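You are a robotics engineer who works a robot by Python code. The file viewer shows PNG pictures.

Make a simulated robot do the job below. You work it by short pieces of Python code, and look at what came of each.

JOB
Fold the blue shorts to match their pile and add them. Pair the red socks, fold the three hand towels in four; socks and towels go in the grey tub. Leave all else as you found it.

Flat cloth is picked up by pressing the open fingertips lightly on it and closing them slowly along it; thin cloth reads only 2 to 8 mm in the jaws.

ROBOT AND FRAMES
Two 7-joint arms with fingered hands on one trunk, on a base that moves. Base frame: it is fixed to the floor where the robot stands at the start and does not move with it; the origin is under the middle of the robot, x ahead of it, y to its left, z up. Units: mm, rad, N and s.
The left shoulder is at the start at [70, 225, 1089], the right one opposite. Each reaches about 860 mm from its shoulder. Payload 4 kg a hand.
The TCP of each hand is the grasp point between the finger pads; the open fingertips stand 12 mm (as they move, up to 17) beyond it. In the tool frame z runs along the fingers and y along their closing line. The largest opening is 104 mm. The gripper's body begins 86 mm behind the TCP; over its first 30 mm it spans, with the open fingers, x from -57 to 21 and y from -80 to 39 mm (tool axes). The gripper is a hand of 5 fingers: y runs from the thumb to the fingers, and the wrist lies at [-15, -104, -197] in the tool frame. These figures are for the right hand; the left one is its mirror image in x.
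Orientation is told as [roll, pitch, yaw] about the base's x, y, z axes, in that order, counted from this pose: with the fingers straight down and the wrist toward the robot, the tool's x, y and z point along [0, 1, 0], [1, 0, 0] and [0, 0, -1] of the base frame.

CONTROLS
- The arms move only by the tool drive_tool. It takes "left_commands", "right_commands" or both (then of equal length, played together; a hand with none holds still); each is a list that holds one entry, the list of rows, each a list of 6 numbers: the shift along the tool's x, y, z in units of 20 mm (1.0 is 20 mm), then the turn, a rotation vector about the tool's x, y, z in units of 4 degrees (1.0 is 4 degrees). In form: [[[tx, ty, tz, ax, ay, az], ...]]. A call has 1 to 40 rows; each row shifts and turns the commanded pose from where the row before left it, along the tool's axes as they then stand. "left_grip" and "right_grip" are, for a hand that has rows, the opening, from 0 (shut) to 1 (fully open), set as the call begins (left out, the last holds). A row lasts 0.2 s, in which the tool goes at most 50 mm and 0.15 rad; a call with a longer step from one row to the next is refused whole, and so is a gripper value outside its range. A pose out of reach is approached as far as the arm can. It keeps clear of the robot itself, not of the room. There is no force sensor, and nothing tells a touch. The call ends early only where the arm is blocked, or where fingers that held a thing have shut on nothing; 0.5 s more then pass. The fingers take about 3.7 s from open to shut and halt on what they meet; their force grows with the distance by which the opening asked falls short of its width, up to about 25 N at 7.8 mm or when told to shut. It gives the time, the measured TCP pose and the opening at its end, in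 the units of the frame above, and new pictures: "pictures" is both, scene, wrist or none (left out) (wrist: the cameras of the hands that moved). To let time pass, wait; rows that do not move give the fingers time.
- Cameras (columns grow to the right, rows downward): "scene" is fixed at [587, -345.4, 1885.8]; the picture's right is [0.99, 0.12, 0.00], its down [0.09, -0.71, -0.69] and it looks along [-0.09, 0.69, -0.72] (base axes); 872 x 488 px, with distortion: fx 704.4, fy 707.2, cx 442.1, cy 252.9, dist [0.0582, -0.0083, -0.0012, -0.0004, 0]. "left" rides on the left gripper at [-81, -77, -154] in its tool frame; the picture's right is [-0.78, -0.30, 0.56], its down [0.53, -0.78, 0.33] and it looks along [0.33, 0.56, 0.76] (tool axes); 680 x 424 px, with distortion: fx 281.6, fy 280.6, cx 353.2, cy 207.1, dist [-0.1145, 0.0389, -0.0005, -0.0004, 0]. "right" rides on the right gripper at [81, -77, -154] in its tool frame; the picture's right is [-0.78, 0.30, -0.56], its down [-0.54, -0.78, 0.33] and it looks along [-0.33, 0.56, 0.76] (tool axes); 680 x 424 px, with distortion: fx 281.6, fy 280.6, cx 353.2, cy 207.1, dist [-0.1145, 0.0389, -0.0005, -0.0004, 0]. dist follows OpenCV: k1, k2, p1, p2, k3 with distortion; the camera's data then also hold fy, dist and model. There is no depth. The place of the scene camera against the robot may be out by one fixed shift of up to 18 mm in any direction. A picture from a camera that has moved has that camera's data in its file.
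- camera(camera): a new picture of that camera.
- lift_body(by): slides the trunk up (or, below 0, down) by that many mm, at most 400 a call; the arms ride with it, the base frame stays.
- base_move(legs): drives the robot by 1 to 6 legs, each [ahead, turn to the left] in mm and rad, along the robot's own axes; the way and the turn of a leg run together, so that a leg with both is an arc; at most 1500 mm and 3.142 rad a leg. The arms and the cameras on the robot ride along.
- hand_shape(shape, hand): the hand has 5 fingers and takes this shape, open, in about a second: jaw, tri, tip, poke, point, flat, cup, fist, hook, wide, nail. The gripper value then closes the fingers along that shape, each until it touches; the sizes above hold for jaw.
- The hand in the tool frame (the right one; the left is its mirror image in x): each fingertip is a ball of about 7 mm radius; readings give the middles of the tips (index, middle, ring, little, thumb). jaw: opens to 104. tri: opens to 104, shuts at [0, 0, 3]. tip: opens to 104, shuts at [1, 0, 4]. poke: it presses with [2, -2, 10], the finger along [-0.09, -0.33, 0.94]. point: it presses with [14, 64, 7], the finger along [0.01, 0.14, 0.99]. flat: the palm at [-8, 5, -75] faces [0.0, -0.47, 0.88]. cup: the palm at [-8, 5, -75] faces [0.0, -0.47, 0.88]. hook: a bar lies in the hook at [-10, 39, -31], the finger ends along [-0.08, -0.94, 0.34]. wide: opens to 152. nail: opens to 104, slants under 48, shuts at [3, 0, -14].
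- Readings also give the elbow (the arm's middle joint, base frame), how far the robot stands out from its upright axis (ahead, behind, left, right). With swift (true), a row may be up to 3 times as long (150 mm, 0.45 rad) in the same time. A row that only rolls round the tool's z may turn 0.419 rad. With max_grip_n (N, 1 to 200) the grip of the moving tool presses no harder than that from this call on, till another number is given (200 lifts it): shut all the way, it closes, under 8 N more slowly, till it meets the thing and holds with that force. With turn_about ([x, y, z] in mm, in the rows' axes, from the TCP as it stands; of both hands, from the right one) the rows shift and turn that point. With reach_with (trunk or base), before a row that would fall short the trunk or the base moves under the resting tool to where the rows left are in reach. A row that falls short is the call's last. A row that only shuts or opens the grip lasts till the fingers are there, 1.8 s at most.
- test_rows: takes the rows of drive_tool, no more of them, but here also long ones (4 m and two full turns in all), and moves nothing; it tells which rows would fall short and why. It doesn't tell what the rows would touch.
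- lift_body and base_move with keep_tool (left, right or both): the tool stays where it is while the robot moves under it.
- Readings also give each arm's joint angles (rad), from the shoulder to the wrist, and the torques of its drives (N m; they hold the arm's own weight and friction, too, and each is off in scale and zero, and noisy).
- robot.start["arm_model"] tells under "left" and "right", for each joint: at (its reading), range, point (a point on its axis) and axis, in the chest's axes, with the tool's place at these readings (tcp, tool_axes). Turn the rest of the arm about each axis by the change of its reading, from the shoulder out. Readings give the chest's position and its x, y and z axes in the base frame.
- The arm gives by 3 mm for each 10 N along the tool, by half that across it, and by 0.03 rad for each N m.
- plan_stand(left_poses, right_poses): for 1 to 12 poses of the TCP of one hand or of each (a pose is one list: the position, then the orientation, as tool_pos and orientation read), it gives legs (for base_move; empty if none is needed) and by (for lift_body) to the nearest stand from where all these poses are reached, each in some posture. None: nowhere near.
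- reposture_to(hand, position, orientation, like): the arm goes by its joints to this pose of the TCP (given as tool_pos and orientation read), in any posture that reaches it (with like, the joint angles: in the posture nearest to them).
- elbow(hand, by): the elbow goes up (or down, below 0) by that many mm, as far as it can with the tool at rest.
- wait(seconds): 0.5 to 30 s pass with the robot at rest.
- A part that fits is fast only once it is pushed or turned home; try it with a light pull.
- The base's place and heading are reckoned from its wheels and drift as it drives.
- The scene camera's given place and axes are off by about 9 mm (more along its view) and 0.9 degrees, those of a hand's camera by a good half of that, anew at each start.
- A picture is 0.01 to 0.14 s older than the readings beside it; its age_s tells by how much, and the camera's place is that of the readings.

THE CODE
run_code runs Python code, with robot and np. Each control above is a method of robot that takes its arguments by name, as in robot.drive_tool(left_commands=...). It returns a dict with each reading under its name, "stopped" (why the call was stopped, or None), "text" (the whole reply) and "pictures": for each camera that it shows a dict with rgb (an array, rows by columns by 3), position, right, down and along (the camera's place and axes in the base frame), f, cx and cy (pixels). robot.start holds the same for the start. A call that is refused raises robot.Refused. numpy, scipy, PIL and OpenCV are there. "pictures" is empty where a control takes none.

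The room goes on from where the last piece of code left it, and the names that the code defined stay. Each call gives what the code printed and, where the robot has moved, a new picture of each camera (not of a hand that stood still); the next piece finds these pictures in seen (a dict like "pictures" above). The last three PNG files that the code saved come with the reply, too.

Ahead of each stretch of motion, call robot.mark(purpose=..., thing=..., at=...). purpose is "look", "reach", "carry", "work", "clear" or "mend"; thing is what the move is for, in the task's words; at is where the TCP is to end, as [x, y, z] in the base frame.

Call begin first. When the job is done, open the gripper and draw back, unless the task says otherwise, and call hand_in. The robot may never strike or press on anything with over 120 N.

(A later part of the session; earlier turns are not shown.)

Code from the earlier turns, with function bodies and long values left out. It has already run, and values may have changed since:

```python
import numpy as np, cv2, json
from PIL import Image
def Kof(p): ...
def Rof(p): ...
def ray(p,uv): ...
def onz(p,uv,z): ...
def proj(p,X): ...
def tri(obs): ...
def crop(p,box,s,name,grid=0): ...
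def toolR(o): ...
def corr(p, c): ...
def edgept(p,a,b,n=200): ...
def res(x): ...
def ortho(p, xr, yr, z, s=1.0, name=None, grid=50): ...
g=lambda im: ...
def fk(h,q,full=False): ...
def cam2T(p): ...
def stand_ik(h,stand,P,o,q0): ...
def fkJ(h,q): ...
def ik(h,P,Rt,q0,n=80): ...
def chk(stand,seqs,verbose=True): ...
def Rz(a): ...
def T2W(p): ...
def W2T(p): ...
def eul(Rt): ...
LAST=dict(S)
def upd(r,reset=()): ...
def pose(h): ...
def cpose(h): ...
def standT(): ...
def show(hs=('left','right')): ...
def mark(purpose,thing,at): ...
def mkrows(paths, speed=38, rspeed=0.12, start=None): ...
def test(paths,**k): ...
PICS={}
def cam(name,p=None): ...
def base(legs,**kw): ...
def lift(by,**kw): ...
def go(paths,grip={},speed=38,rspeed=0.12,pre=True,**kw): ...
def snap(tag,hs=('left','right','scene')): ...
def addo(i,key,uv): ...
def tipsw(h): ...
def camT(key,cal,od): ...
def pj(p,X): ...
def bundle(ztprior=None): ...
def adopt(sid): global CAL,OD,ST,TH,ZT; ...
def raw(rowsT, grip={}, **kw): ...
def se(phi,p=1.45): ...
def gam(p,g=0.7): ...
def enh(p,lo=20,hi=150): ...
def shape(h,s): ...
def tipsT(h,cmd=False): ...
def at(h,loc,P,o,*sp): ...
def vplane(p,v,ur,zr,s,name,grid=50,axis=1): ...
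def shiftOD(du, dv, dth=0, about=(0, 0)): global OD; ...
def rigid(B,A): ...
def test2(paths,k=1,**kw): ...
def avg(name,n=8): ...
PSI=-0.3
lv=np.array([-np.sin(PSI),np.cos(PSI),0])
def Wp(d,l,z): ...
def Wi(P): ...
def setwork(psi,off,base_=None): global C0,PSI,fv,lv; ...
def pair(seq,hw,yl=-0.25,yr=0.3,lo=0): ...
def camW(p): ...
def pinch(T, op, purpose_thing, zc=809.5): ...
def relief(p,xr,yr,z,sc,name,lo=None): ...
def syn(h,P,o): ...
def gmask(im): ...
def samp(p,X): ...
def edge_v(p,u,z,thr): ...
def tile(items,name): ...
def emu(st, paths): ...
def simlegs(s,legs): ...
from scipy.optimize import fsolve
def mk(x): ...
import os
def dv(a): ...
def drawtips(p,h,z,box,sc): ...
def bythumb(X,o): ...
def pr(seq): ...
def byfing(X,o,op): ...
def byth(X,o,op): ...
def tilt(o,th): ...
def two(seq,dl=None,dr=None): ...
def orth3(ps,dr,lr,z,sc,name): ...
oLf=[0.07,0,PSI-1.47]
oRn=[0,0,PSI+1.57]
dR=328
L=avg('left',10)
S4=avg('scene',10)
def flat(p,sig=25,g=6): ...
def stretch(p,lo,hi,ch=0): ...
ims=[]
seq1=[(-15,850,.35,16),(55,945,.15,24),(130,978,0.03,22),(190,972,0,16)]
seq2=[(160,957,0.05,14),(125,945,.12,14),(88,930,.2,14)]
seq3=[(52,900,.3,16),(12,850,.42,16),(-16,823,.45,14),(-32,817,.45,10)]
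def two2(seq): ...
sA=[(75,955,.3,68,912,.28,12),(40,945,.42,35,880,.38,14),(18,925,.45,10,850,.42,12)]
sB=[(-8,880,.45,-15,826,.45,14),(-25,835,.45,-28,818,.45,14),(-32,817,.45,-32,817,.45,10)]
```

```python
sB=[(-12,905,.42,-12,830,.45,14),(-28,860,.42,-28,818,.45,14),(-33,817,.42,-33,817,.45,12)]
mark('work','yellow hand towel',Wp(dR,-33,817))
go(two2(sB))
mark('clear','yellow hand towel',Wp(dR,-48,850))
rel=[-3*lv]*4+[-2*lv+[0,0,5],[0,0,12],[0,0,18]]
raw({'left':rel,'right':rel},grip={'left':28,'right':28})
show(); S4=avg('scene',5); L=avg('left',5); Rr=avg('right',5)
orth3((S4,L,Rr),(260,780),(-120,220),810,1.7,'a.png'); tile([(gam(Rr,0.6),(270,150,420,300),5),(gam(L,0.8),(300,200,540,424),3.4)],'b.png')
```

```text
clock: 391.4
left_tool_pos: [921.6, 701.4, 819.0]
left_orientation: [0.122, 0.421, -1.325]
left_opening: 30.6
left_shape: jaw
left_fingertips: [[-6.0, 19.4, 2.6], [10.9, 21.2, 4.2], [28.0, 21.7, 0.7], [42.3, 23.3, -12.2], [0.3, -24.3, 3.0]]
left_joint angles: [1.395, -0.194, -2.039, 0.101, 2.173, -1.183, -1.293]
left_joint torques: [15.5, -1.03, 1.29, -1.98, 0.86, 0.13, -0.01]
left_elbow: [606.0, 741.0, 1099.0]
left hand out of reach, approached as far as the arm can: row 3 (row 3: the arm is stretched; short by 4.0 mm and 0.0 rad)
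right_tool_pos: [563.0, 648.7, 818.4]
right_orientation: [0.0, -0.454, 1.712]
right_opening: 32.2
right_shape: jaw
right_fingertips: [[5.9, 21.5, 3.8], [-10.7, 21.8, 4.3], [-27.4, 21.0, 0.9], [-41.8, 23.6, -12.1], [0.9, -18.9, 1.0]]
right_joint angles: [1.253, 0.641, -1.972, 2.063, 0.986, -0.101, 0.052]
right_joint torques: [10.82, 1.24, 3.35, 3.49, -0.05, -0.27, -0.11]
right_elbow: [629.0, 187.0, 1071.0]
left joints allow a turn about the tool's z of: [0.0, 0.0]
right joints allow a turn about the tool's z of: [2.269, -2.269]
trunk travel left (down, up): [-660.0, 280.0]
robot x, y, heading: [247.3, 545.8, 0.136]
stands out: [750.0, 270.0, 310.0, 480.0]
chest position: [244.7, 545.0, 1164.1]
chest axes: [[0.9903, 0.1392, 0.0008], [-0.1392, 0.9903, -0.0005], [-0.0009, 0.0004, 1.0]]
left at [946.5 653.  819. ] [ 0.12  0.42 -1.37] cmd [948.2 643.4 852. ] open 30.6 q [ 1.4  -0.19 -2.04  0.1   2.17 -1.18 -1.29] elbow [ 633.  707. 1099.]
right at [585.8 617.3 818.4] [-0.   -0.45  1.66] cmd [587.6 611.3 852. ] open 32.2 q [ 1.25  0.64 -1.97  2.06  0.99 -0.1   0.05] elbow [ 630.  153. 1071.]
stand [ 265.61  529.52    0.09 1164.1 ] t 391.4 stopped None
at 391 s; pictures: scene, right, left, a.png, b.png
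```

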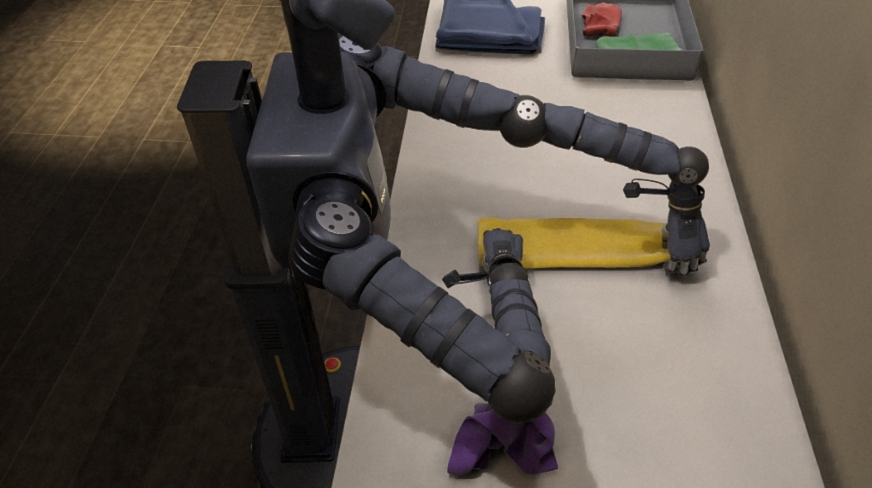

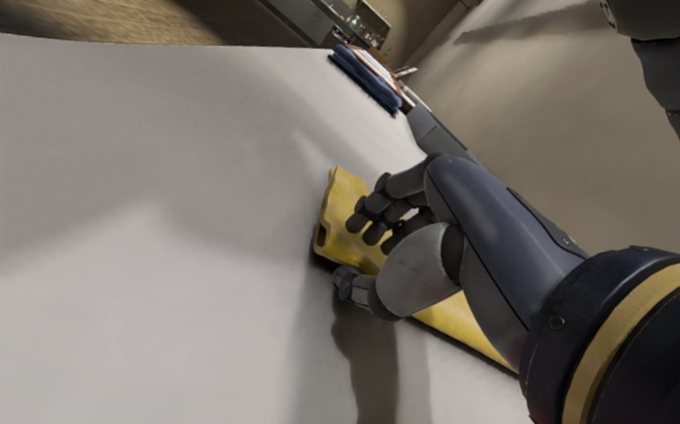

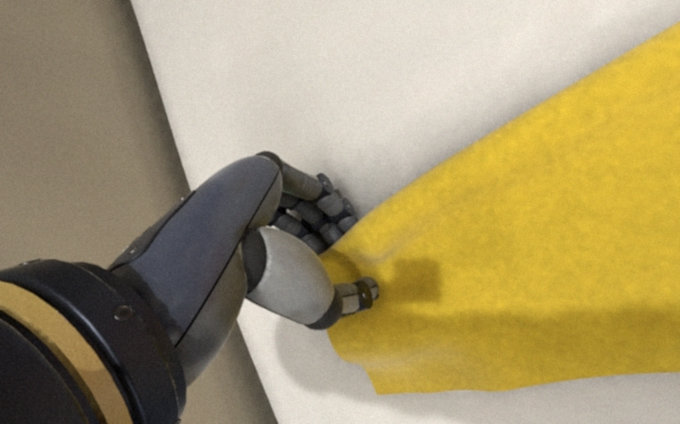

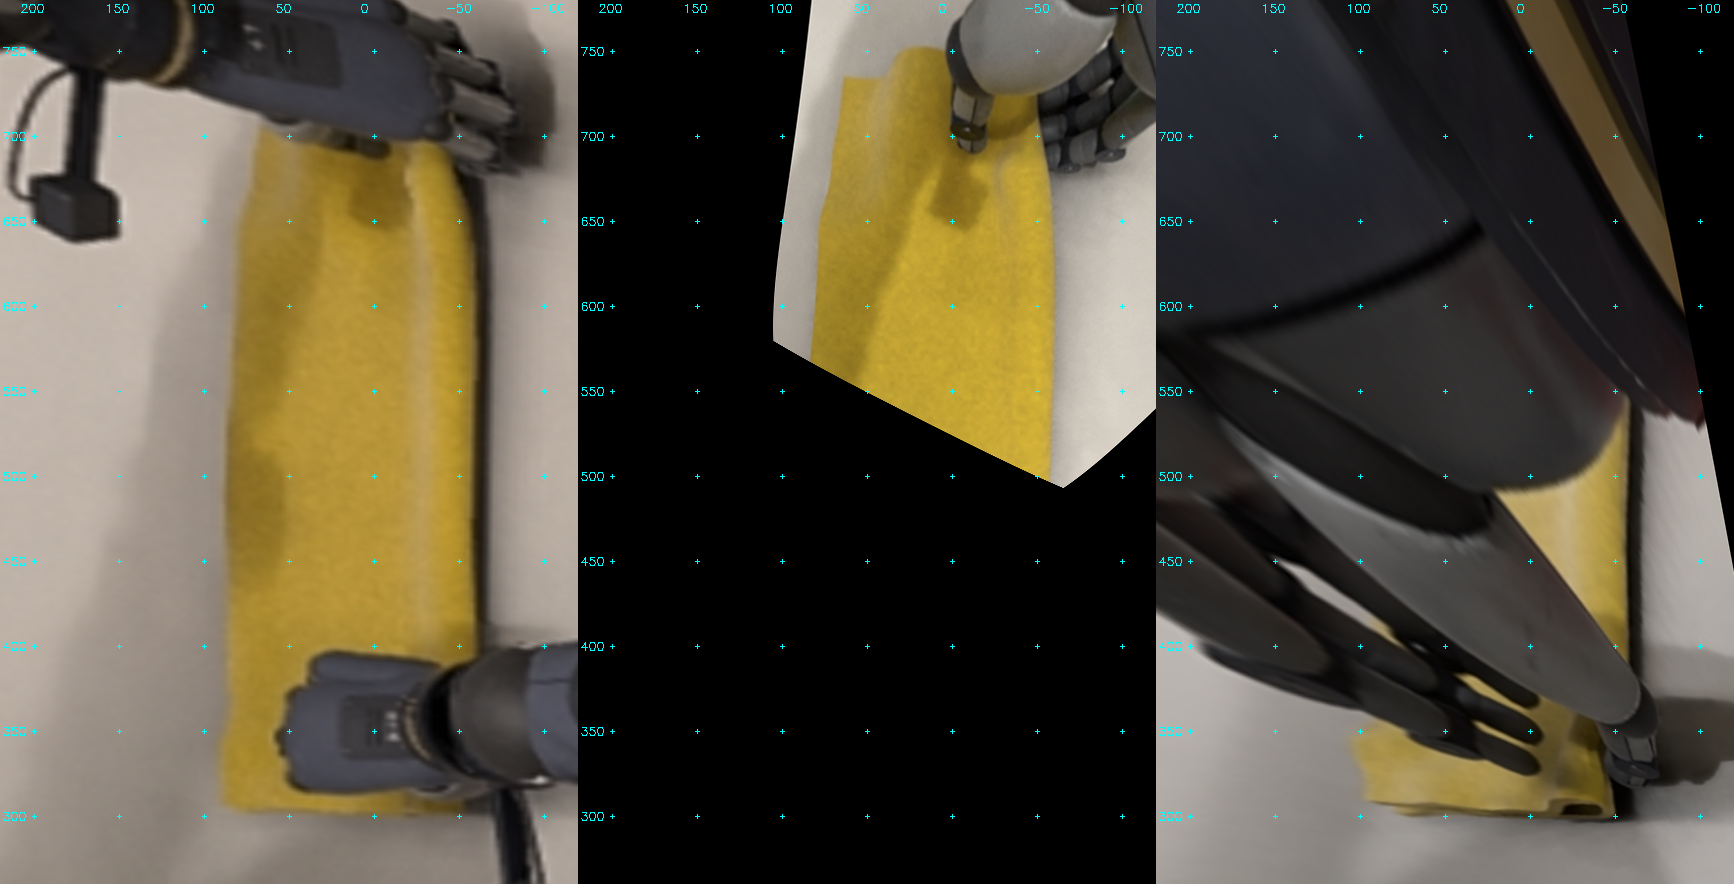

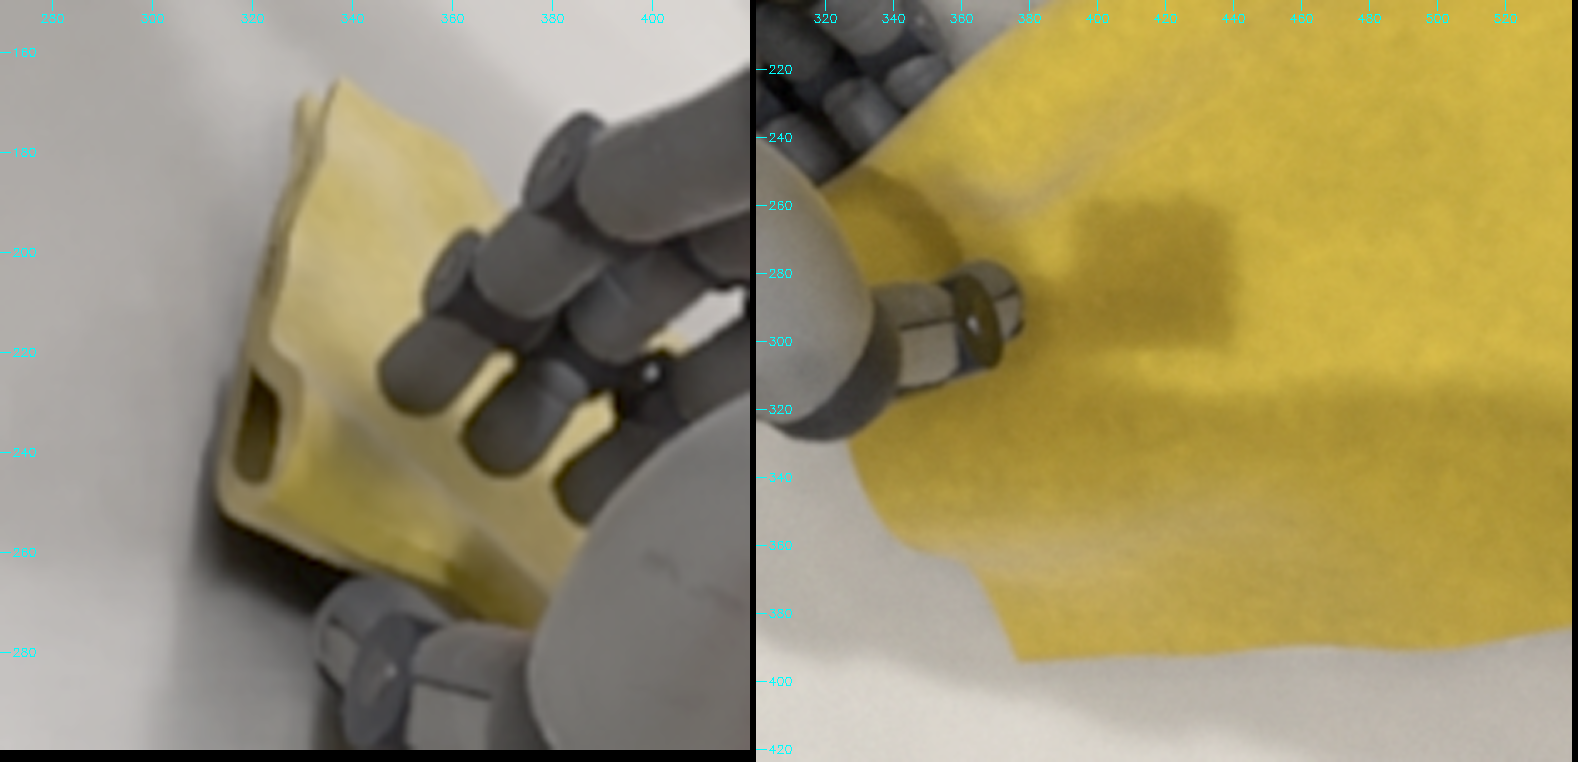

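```python
upd({},('left','right'))
P={'left':[(Wp(686,-36,860),tilt(oLf,0.3),14),(Wp(670,60,930),[0,0,PSI-1.3]),(Wp(600,190,960),[0,0,PSI-0.95])],
   'right':[(Wp(329,-44,860),tilt(oRn,0.3),14),(Wp(420,-15,900),[0,-0.05,PSI+0.85]),(Wp(525,18,865),[0,0,PSI])]}
if test2(P):
    mark('reach','yellow hand towel',Wp(525,18,812))
    go(P,grip={'right':58})
    show(); S4=avg('scene',5); L=avg('left',6); Rr=avg('right',5); PICS['y7']={'left':L,'right':Rr,'scene':S4}
    orth3((S4,L,Rr),(260,780),(-120,220),810,1.7,'a.png'); crop(gam(L,0.7),(300,0,680,300),4,'b.png',20)
```

```text
18 rows: every row is in reach
left at [837.6 870.2 956.7] [-0.01 -0.   -0.86] cmd [837.6 871.5 960. ] open 29.0 q [ 1.86  0.96 -2.04  1.42  2.22 -0.85 -0.76] elbow [ 487. 1036. 1213.]
right at [779.7 691.4 862.2] [-0.    0.    0.08] cmd [778.1 693.5 865. ] open 58.2 q [ 1.24  0.   -1.53  1.52  0.6  -1.55  1.51] elbow [ 664.  358. 1060.]
stand [ 265.61  529.52    0.09 1164.7 ] t 395.6 stopped None
at 396 s; pictures: scene, right, left, a.png, b.png
```

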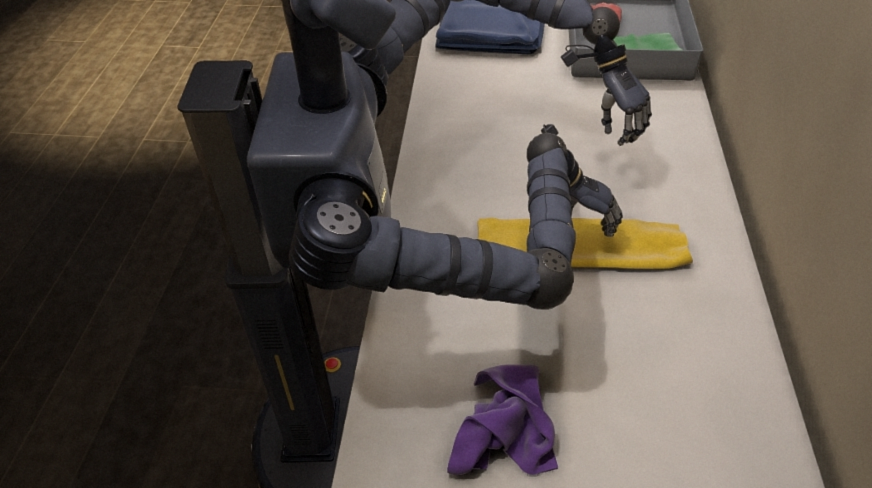

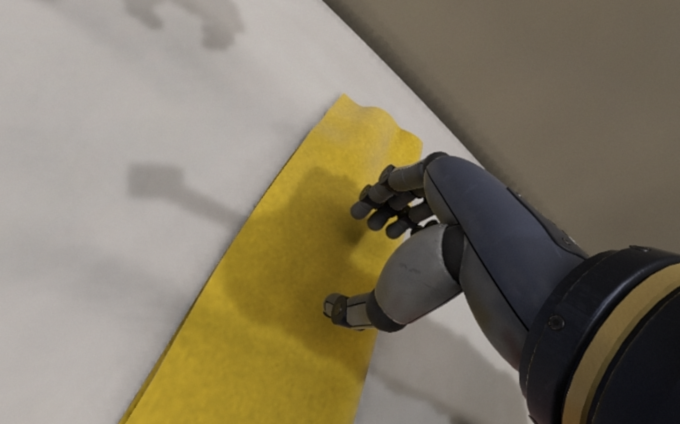

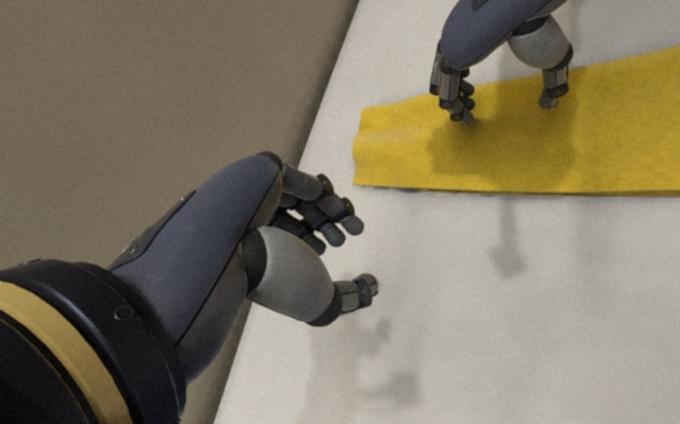

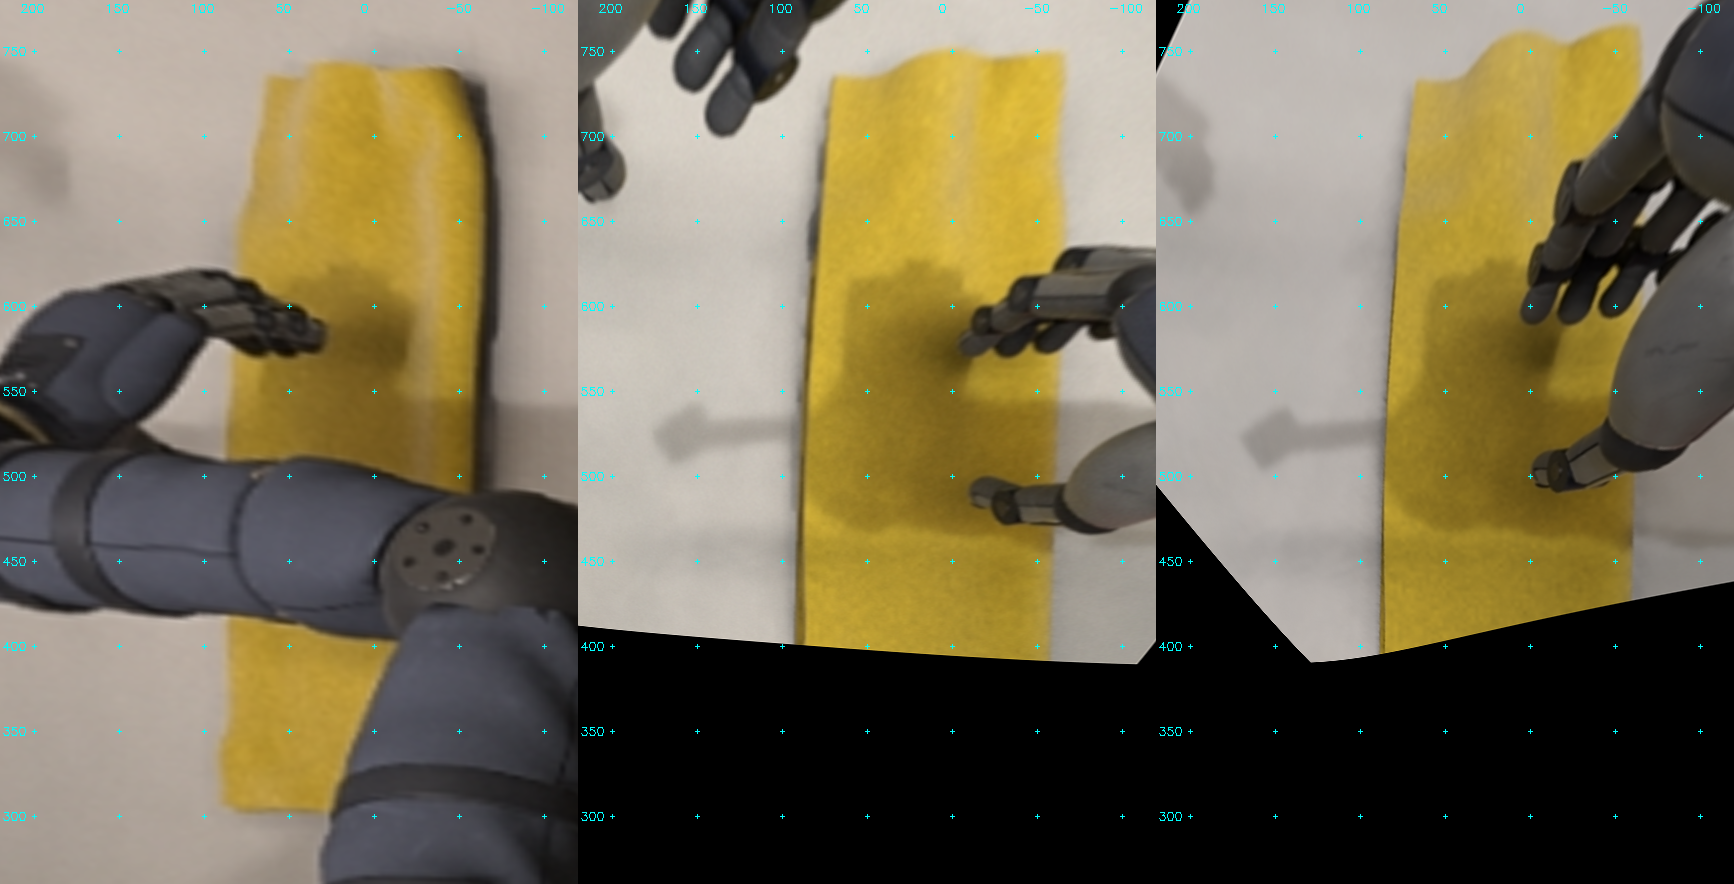

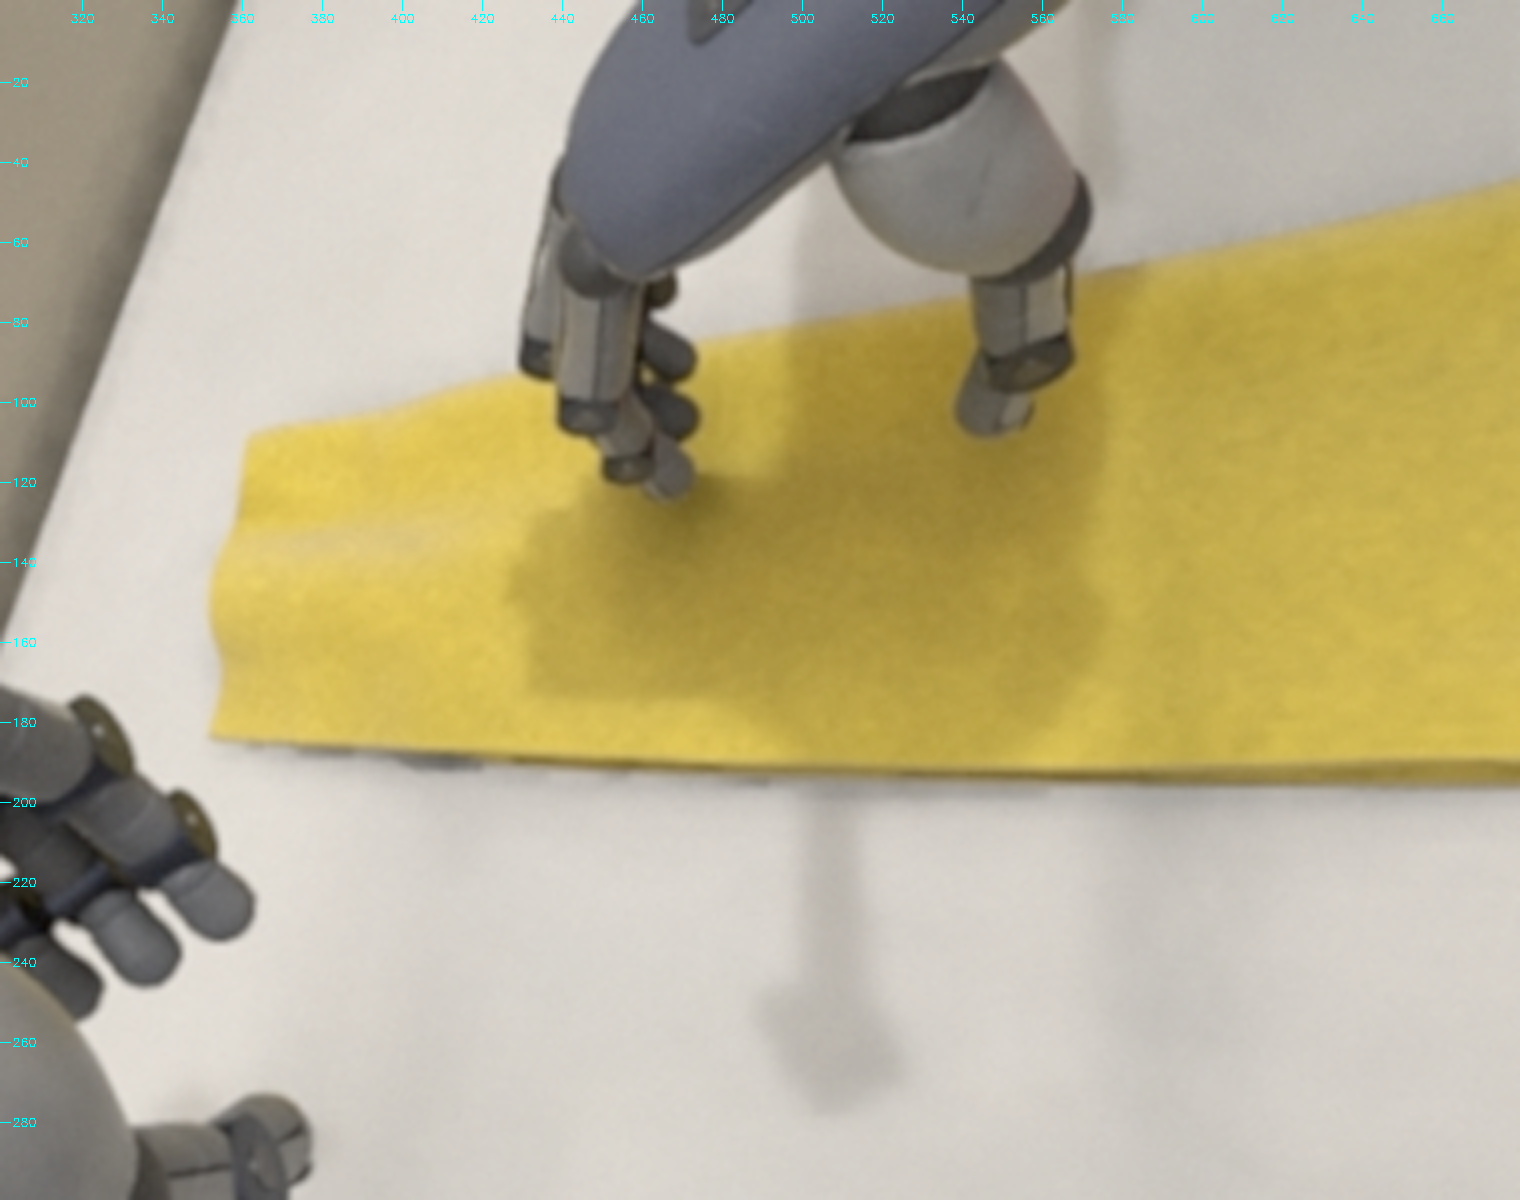

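```python
show()
pinch({'right':(Wp(526,19,0),[0,-0.02,PSI])},58,'yellow hand towel',zc=812.5)
print(LAST['right_fingertips'],LAST['right_opening'])
S4=avg('scene',3); L=avg('left',4); Rr=avg('right',3)
orth3((S4,L,Rr),(260,780),(-120,220),810,1.7,'a.png'); crop(gam(L,0.7),(330,0,680,260),4,'b.png',20)
```

```text
left at [837.6 870.2 956.7] [-0.01 -0.   -0.86] cmd [837.6 871.5 960. ] open 29.0 q [ 1.86  0.96 -2.04  1.42  2.22 -0.85 -0.76] elbow [ 487. 1036. 1213.]
right at [779.7 691.4 862.2] [-0.    0.    0.08] cmd [778.1 693.5 865. ] open 58.2 q [ 1.24  0.   -1.53  1.52  0.6  -1.55  1.51] elbow [ 664.  358. 1060.]
stand [ 265.61  529.52    0.09 1164.7 ] t 395.6 stopped None
pressed {'right': np.float64(3.7)}
right tips y [ -2.2  -1.7   0.4   2.1 -21.5]
[[5.9, -2.2, 3.0], [-11.1, -1.7, 2.5], [-27.5, 0.4, 0.5], [-41.2, 2.1, -11.9], [2.2, -21.5, 3.0]] 0.0
at 402 s; pictures: scene, right, a.png, b.png
```

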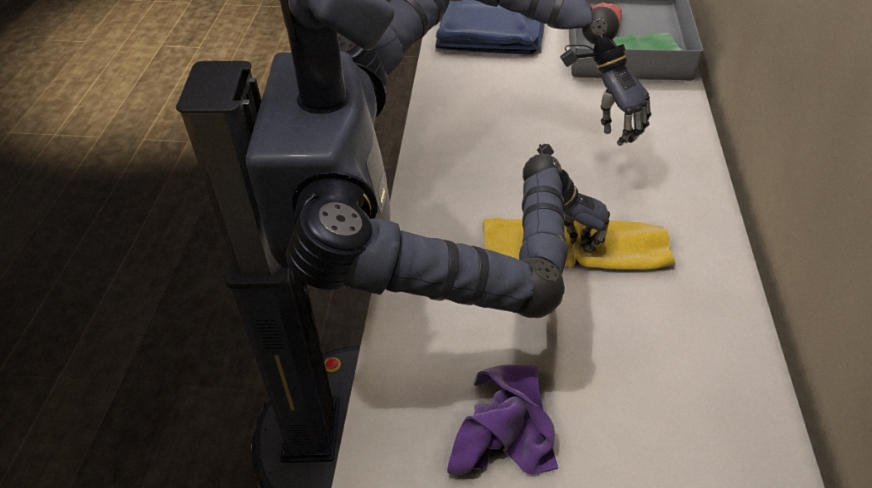

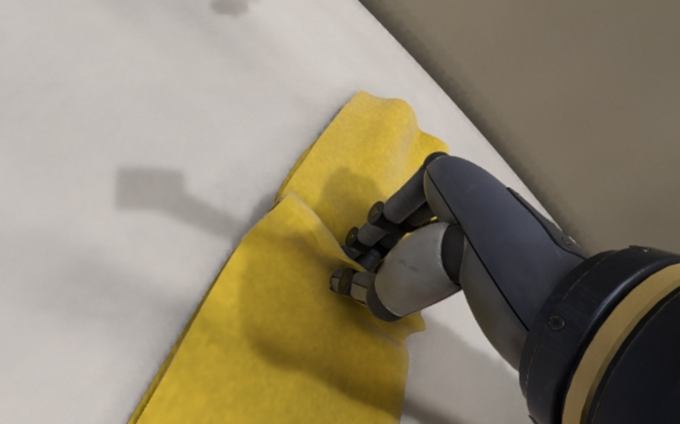

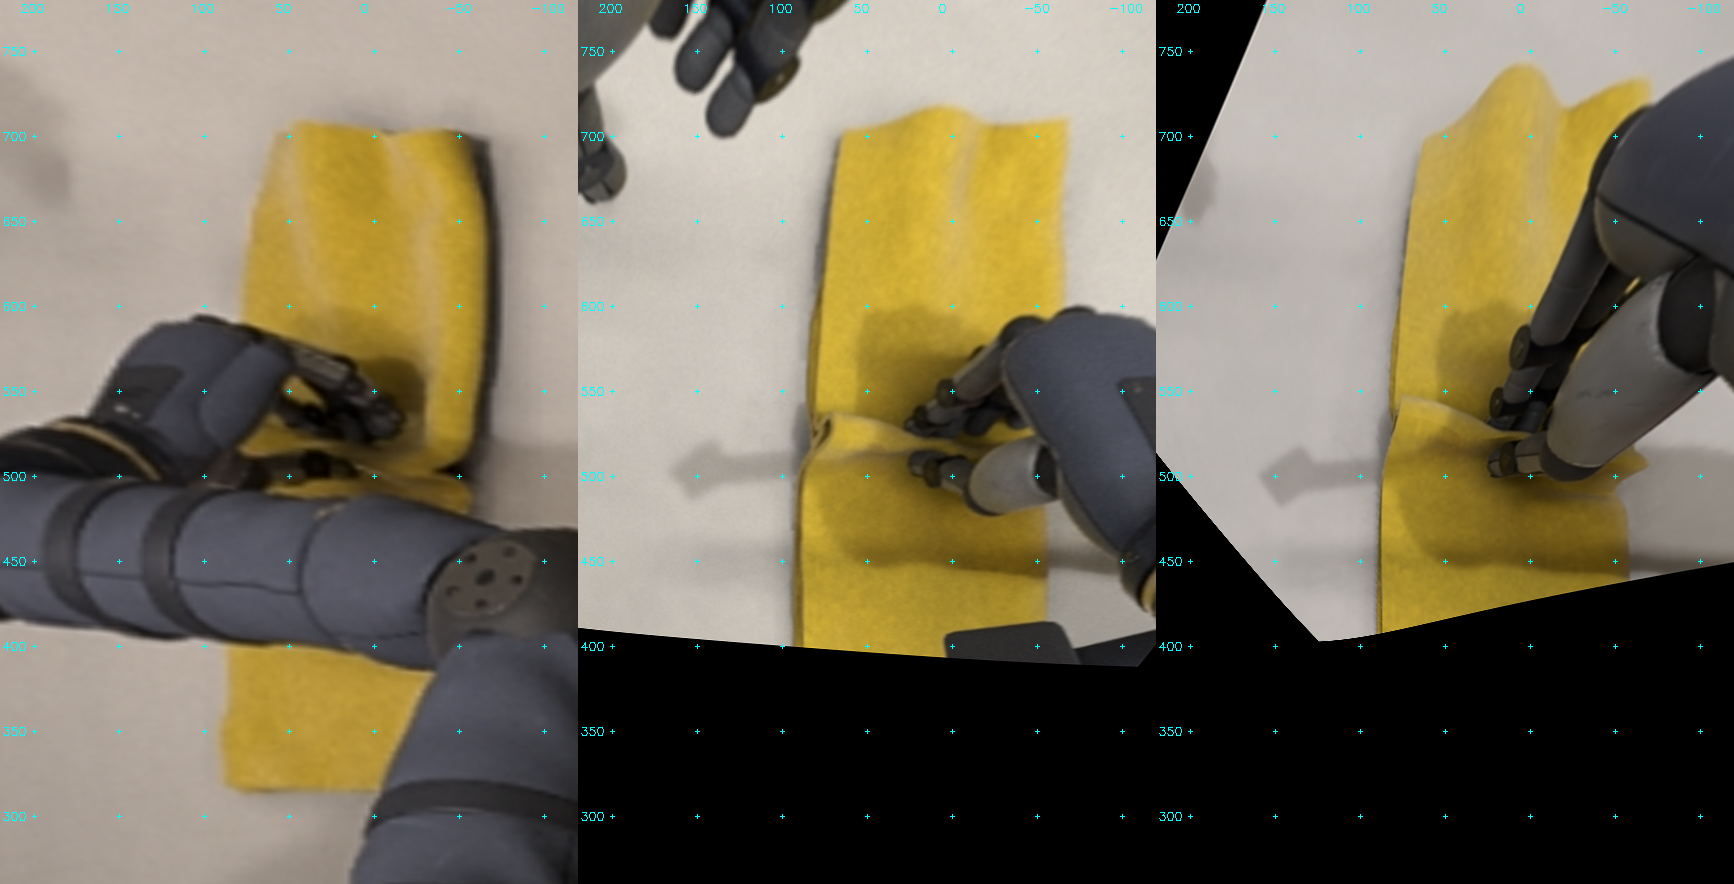

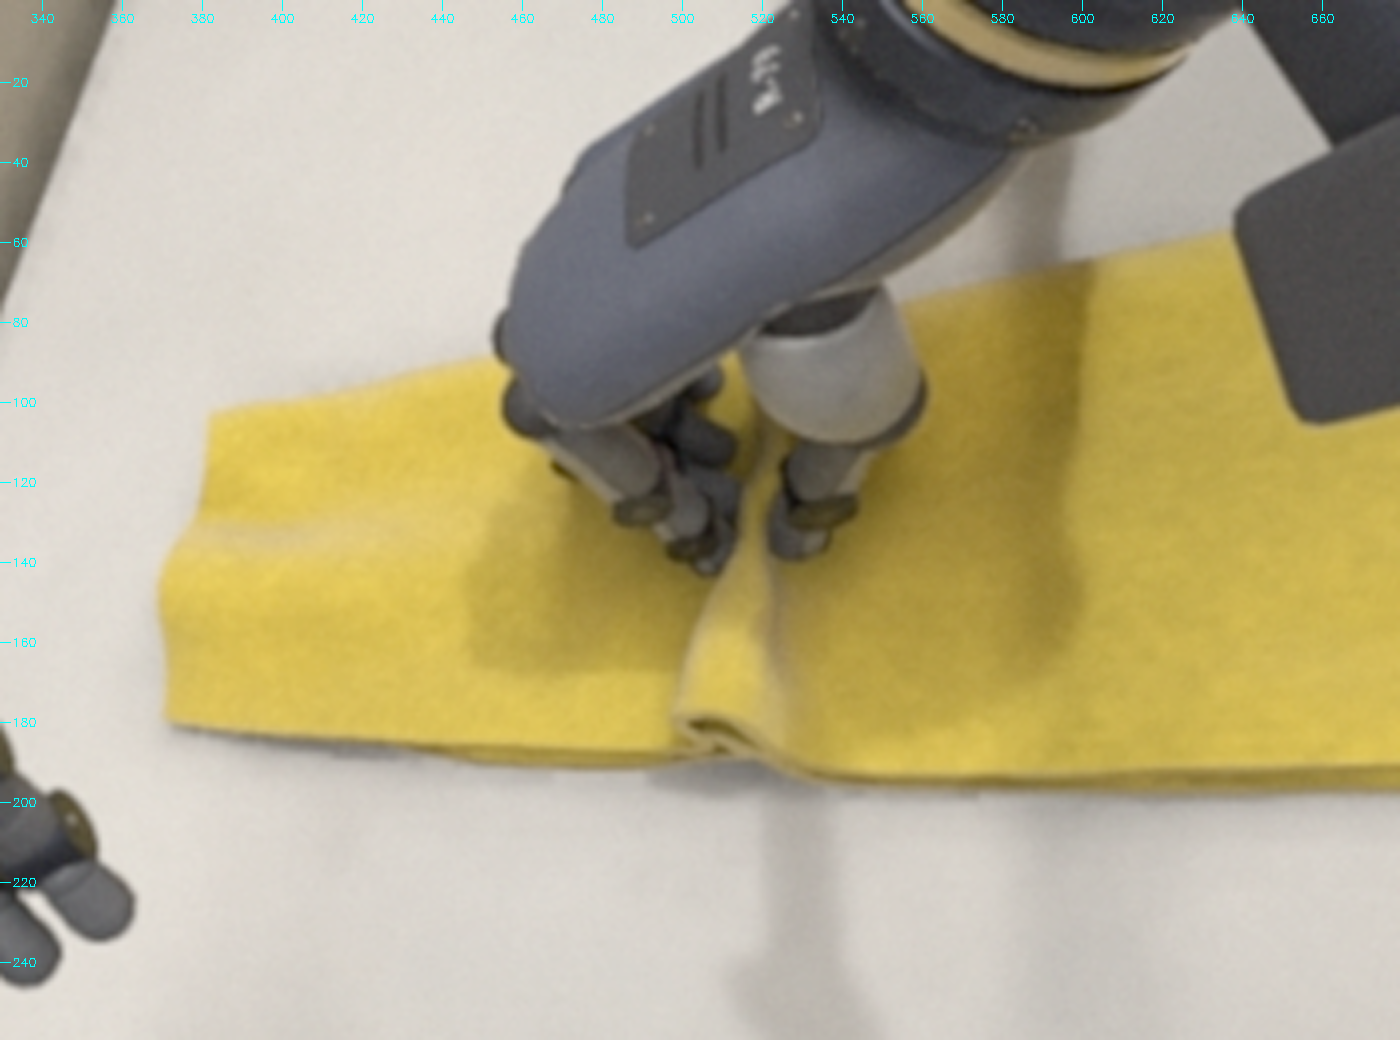

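```python
P={'left':[(Wp(598,200,957),[0,0,PSI-0.95]),(Wp(580,255,940),[0,-0.1,PSI-0.95]),(Wp(560,300,930),[0,-0.25,PSI-0.95])],
   'right':[(Wp(526,19,840),[0,-0.02,PSI],10),(Wp(524,10,960),[0,-0.05,PSI],22),(Wp(522,0,1075),[0,-0.1,PSI],22)]}
if test2(P):
    mark('work','yellow hand towel',Wp(522,0,1075))
    go(P); show(); print(LAST['right_fingertips'])
    S4=avg('scene',3); L=avg('left',3); Rr=avg('right',3)
    S4=avg('scene',3); L=avg('left',4); PICS['y8']={'left':L,'right':Rr,'scene':S4}
    crop(gam(L,0.6),(380,0,680,300),4,'b.png',20)
```

```text
15 rows: every row is in reach
left at [787.7 975.6 926.9] [-0.01 -0.25 -0.86] cmd [788.  977.5 930. ] open 29.0 q [ 1.66  1.26 -1.92  1.36  2.55 -0.88 -1.3 ] elbow [ 401. 1077. 1167.]
right at [ 777.7  674.2 1071.9] [-0.   -0.1   0.09] cmd [ 776.7  675.3 1075. ] open 0.0 q [ 1.68  0.05 -1.4   1.66  0.94 -1.74  1.5 ] elbow [ 681.  344. 1204.]
stand [ 265.61  529.52    0.09 1163.4 ] t 406.1 stopped None
[[6.2, -0.7, 3.5], [-11.2, -0.2, 3.4], [-27.5, 0.4, 0.5], [-41.2, 2.1, -11.9], [1.8, -20.2, 2.5]]
at 408 s; pictures: scene, right, left, b.png
```

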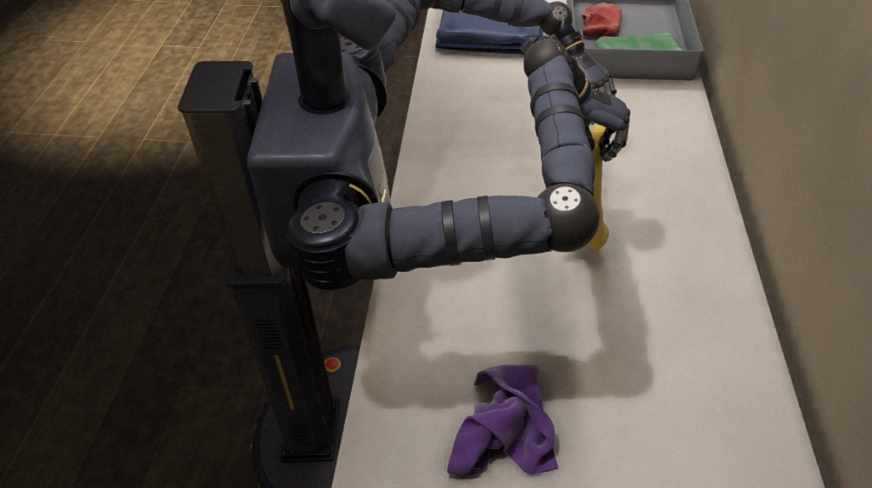

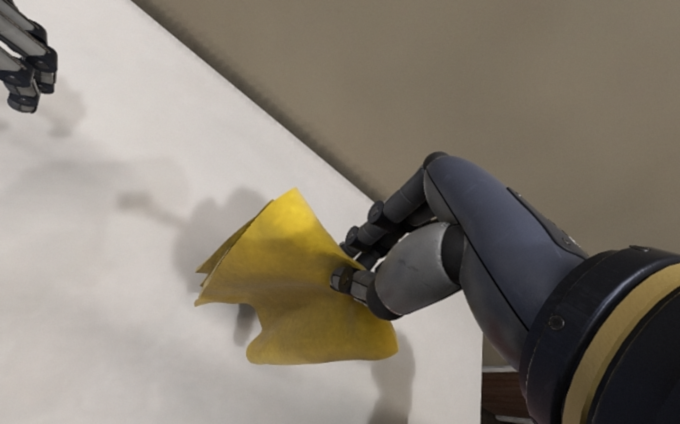

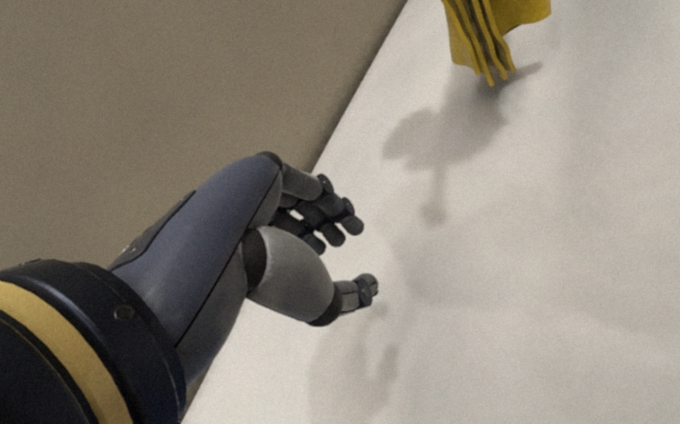

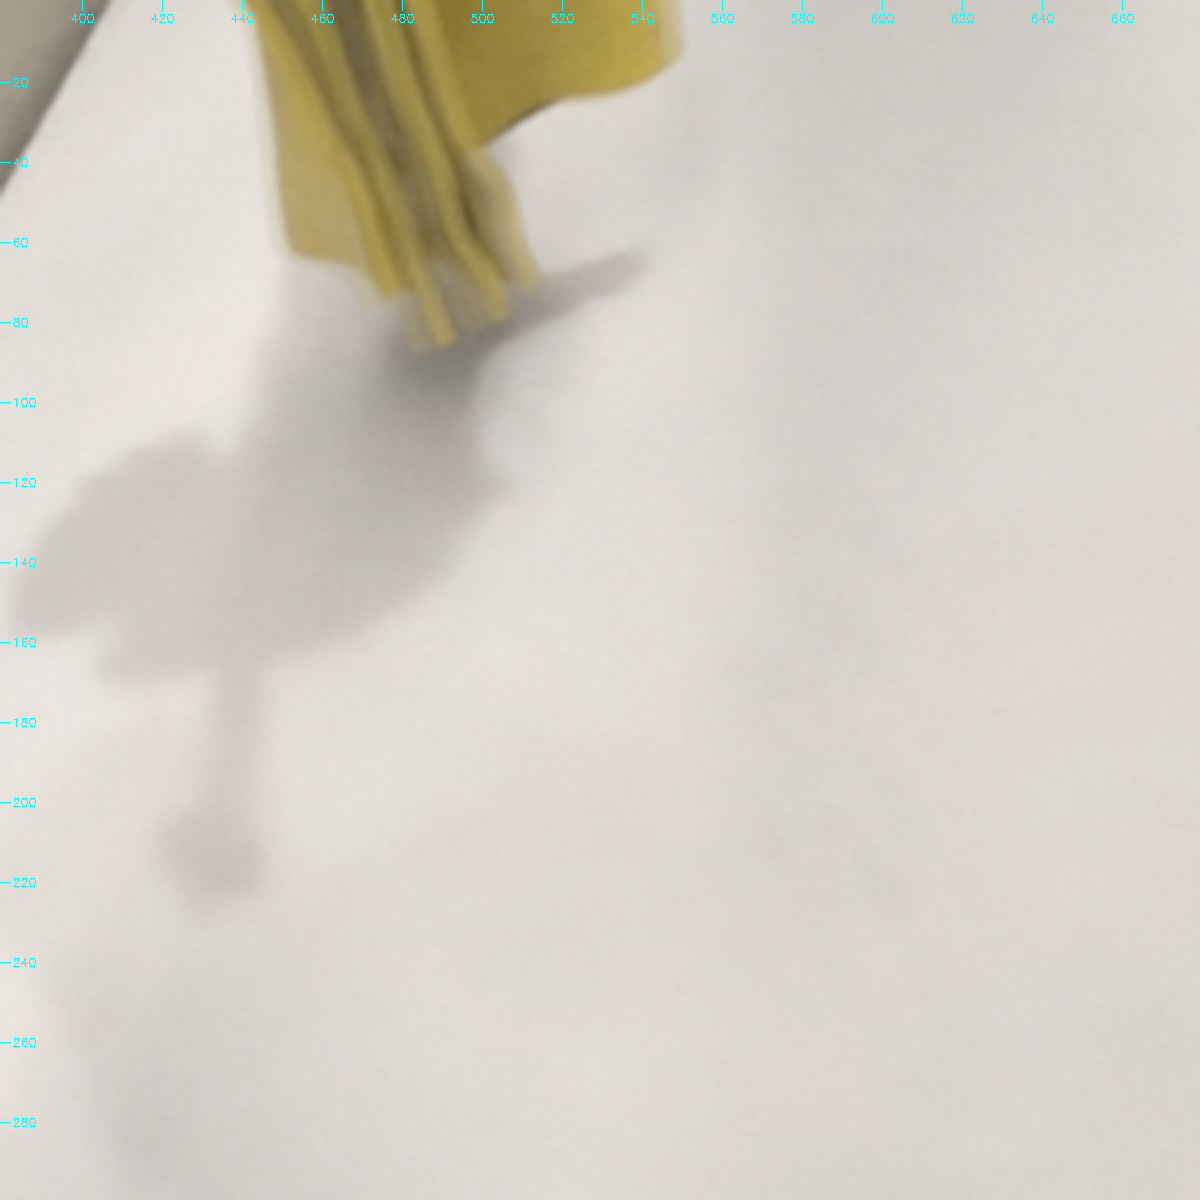

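```python
ST2=(222,1060,1.54)
trav={'right':[((770,520,1125),[0,-0.2,-0.1]),((745,230,1135),[0,-0.3,-0.6])]}
tub=[((850,1440,1135),[0,-0.5,0.3]),((1062,1447,1100),[0,-0.6,0]),((1070,1447,1050),[0,-0.6,0]),((1046,1447,1023),[0,-0.6,0]),((925,1447,910),[0,-0.5,0]),((886,1447,870),[0,-0.3,0]),((876,1447,857),[0,-0.27,0])]
for st in [ST2,(222,1120,1.54),(222,1180,1.54)]:
    print(st); test2({'right':trav['right']+emu(st,{'right':tub})['right']})
s=standT()
def mk(x): return [[x[0],ST2[2]-s[2]],[x[1],0]]
x=fsolve(lambda x:simlegs(s,mk(x))[0][:2]-ST2[:2],[-70,570]); print(mk(x),simlegs(s,mk(x))[1])
L=avg('left',4); Rr=avg('right',4); tile([(gam(L,0.6),(420,0,570,110),5),(gam(Rr,0.7),(170,170,420,380),3)],'a.png')
```

```text
(222, 1060, 1.54)
35 rows: every row is in reach
(222, 1120, 1.54)
36 rows: every row is in reach
(222, 1180, 1.54)
36 rows: every row is in reach
[[np.float64(-98.73465943878125), np.float64(1.451424921467226)], [np.float64(596.4277544294407), 0]] [(204, 464, np.float64(1.54), 274), (222, 1060, np.float64(1.54), 292)]
at 408 s; pictures: scene, a.png
```

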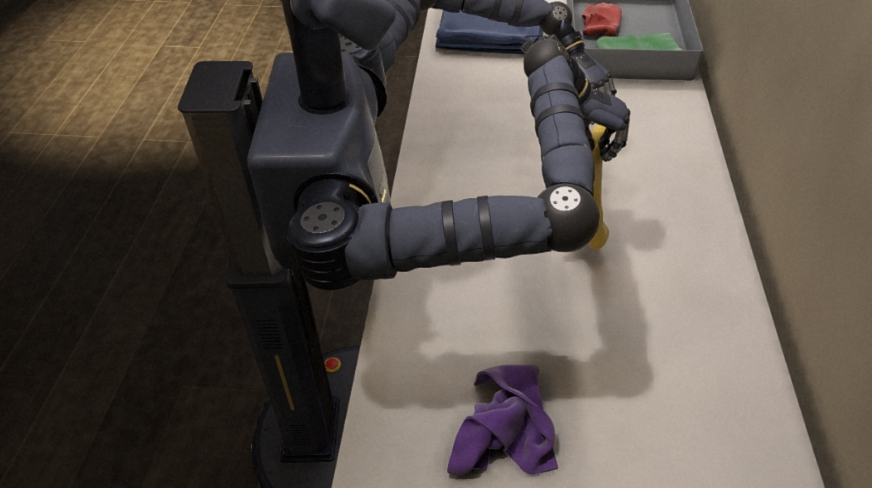

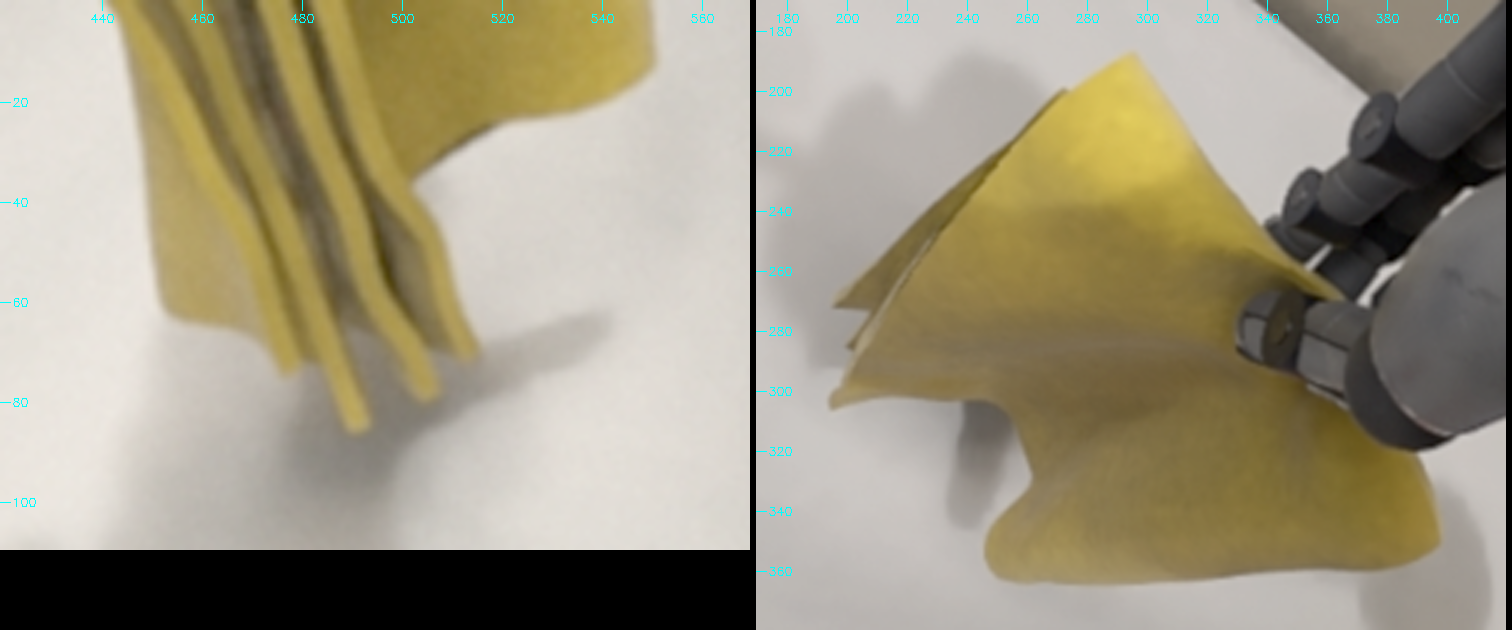

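```python
ST2=(222,1100,1.555)
mark('carry','yellow hand towel',(876,1447,857))
go(trav,speed=34)
s=standT()
def mk(x): return [[x[0],ST2[2]-s[2]],[x[1],0]]
x=fsolve(lambda x:simlegs(s,mk(x))[0][:2]-ST2[:2],[-70,570]); print(mk(x),simlegs(s,mk(x))[1])
base(mk(x)); show()
```

```text
[[np.float64(-86.13277379807496), np.float64(1.4664249214672258)], [np.float64(628.1368775819369), 0]] [(212, 472, np.float64(1.55), 283), (222, 1100, np.float64(1.55), 293)]
left at [-240.3 1631.1  925.6] [-0.01 -0.25  0.67] cmd [-240.3 1631.1  925.6] open 29.0 q [ 1.65  1.26 -1.91  1.36  2.55 -0.88 -1.3 ] elbow [-360. 1249. 1168.]
right at [ 502.8 1553.  1132.3] [-0.01 -0.3   0.92] cmd [ 502.8 1553.  1132.3] open 0.0 q [ 2.24  1.2  -1.79  2.36  1.07 -1.87  1.64] elbow [ 699. 1290. 1246.]
stand [ 183.09 1085.66    1.62 1164.7 ] t 418.8 stopped None
at 419 s; pictures: scene, right, left
```

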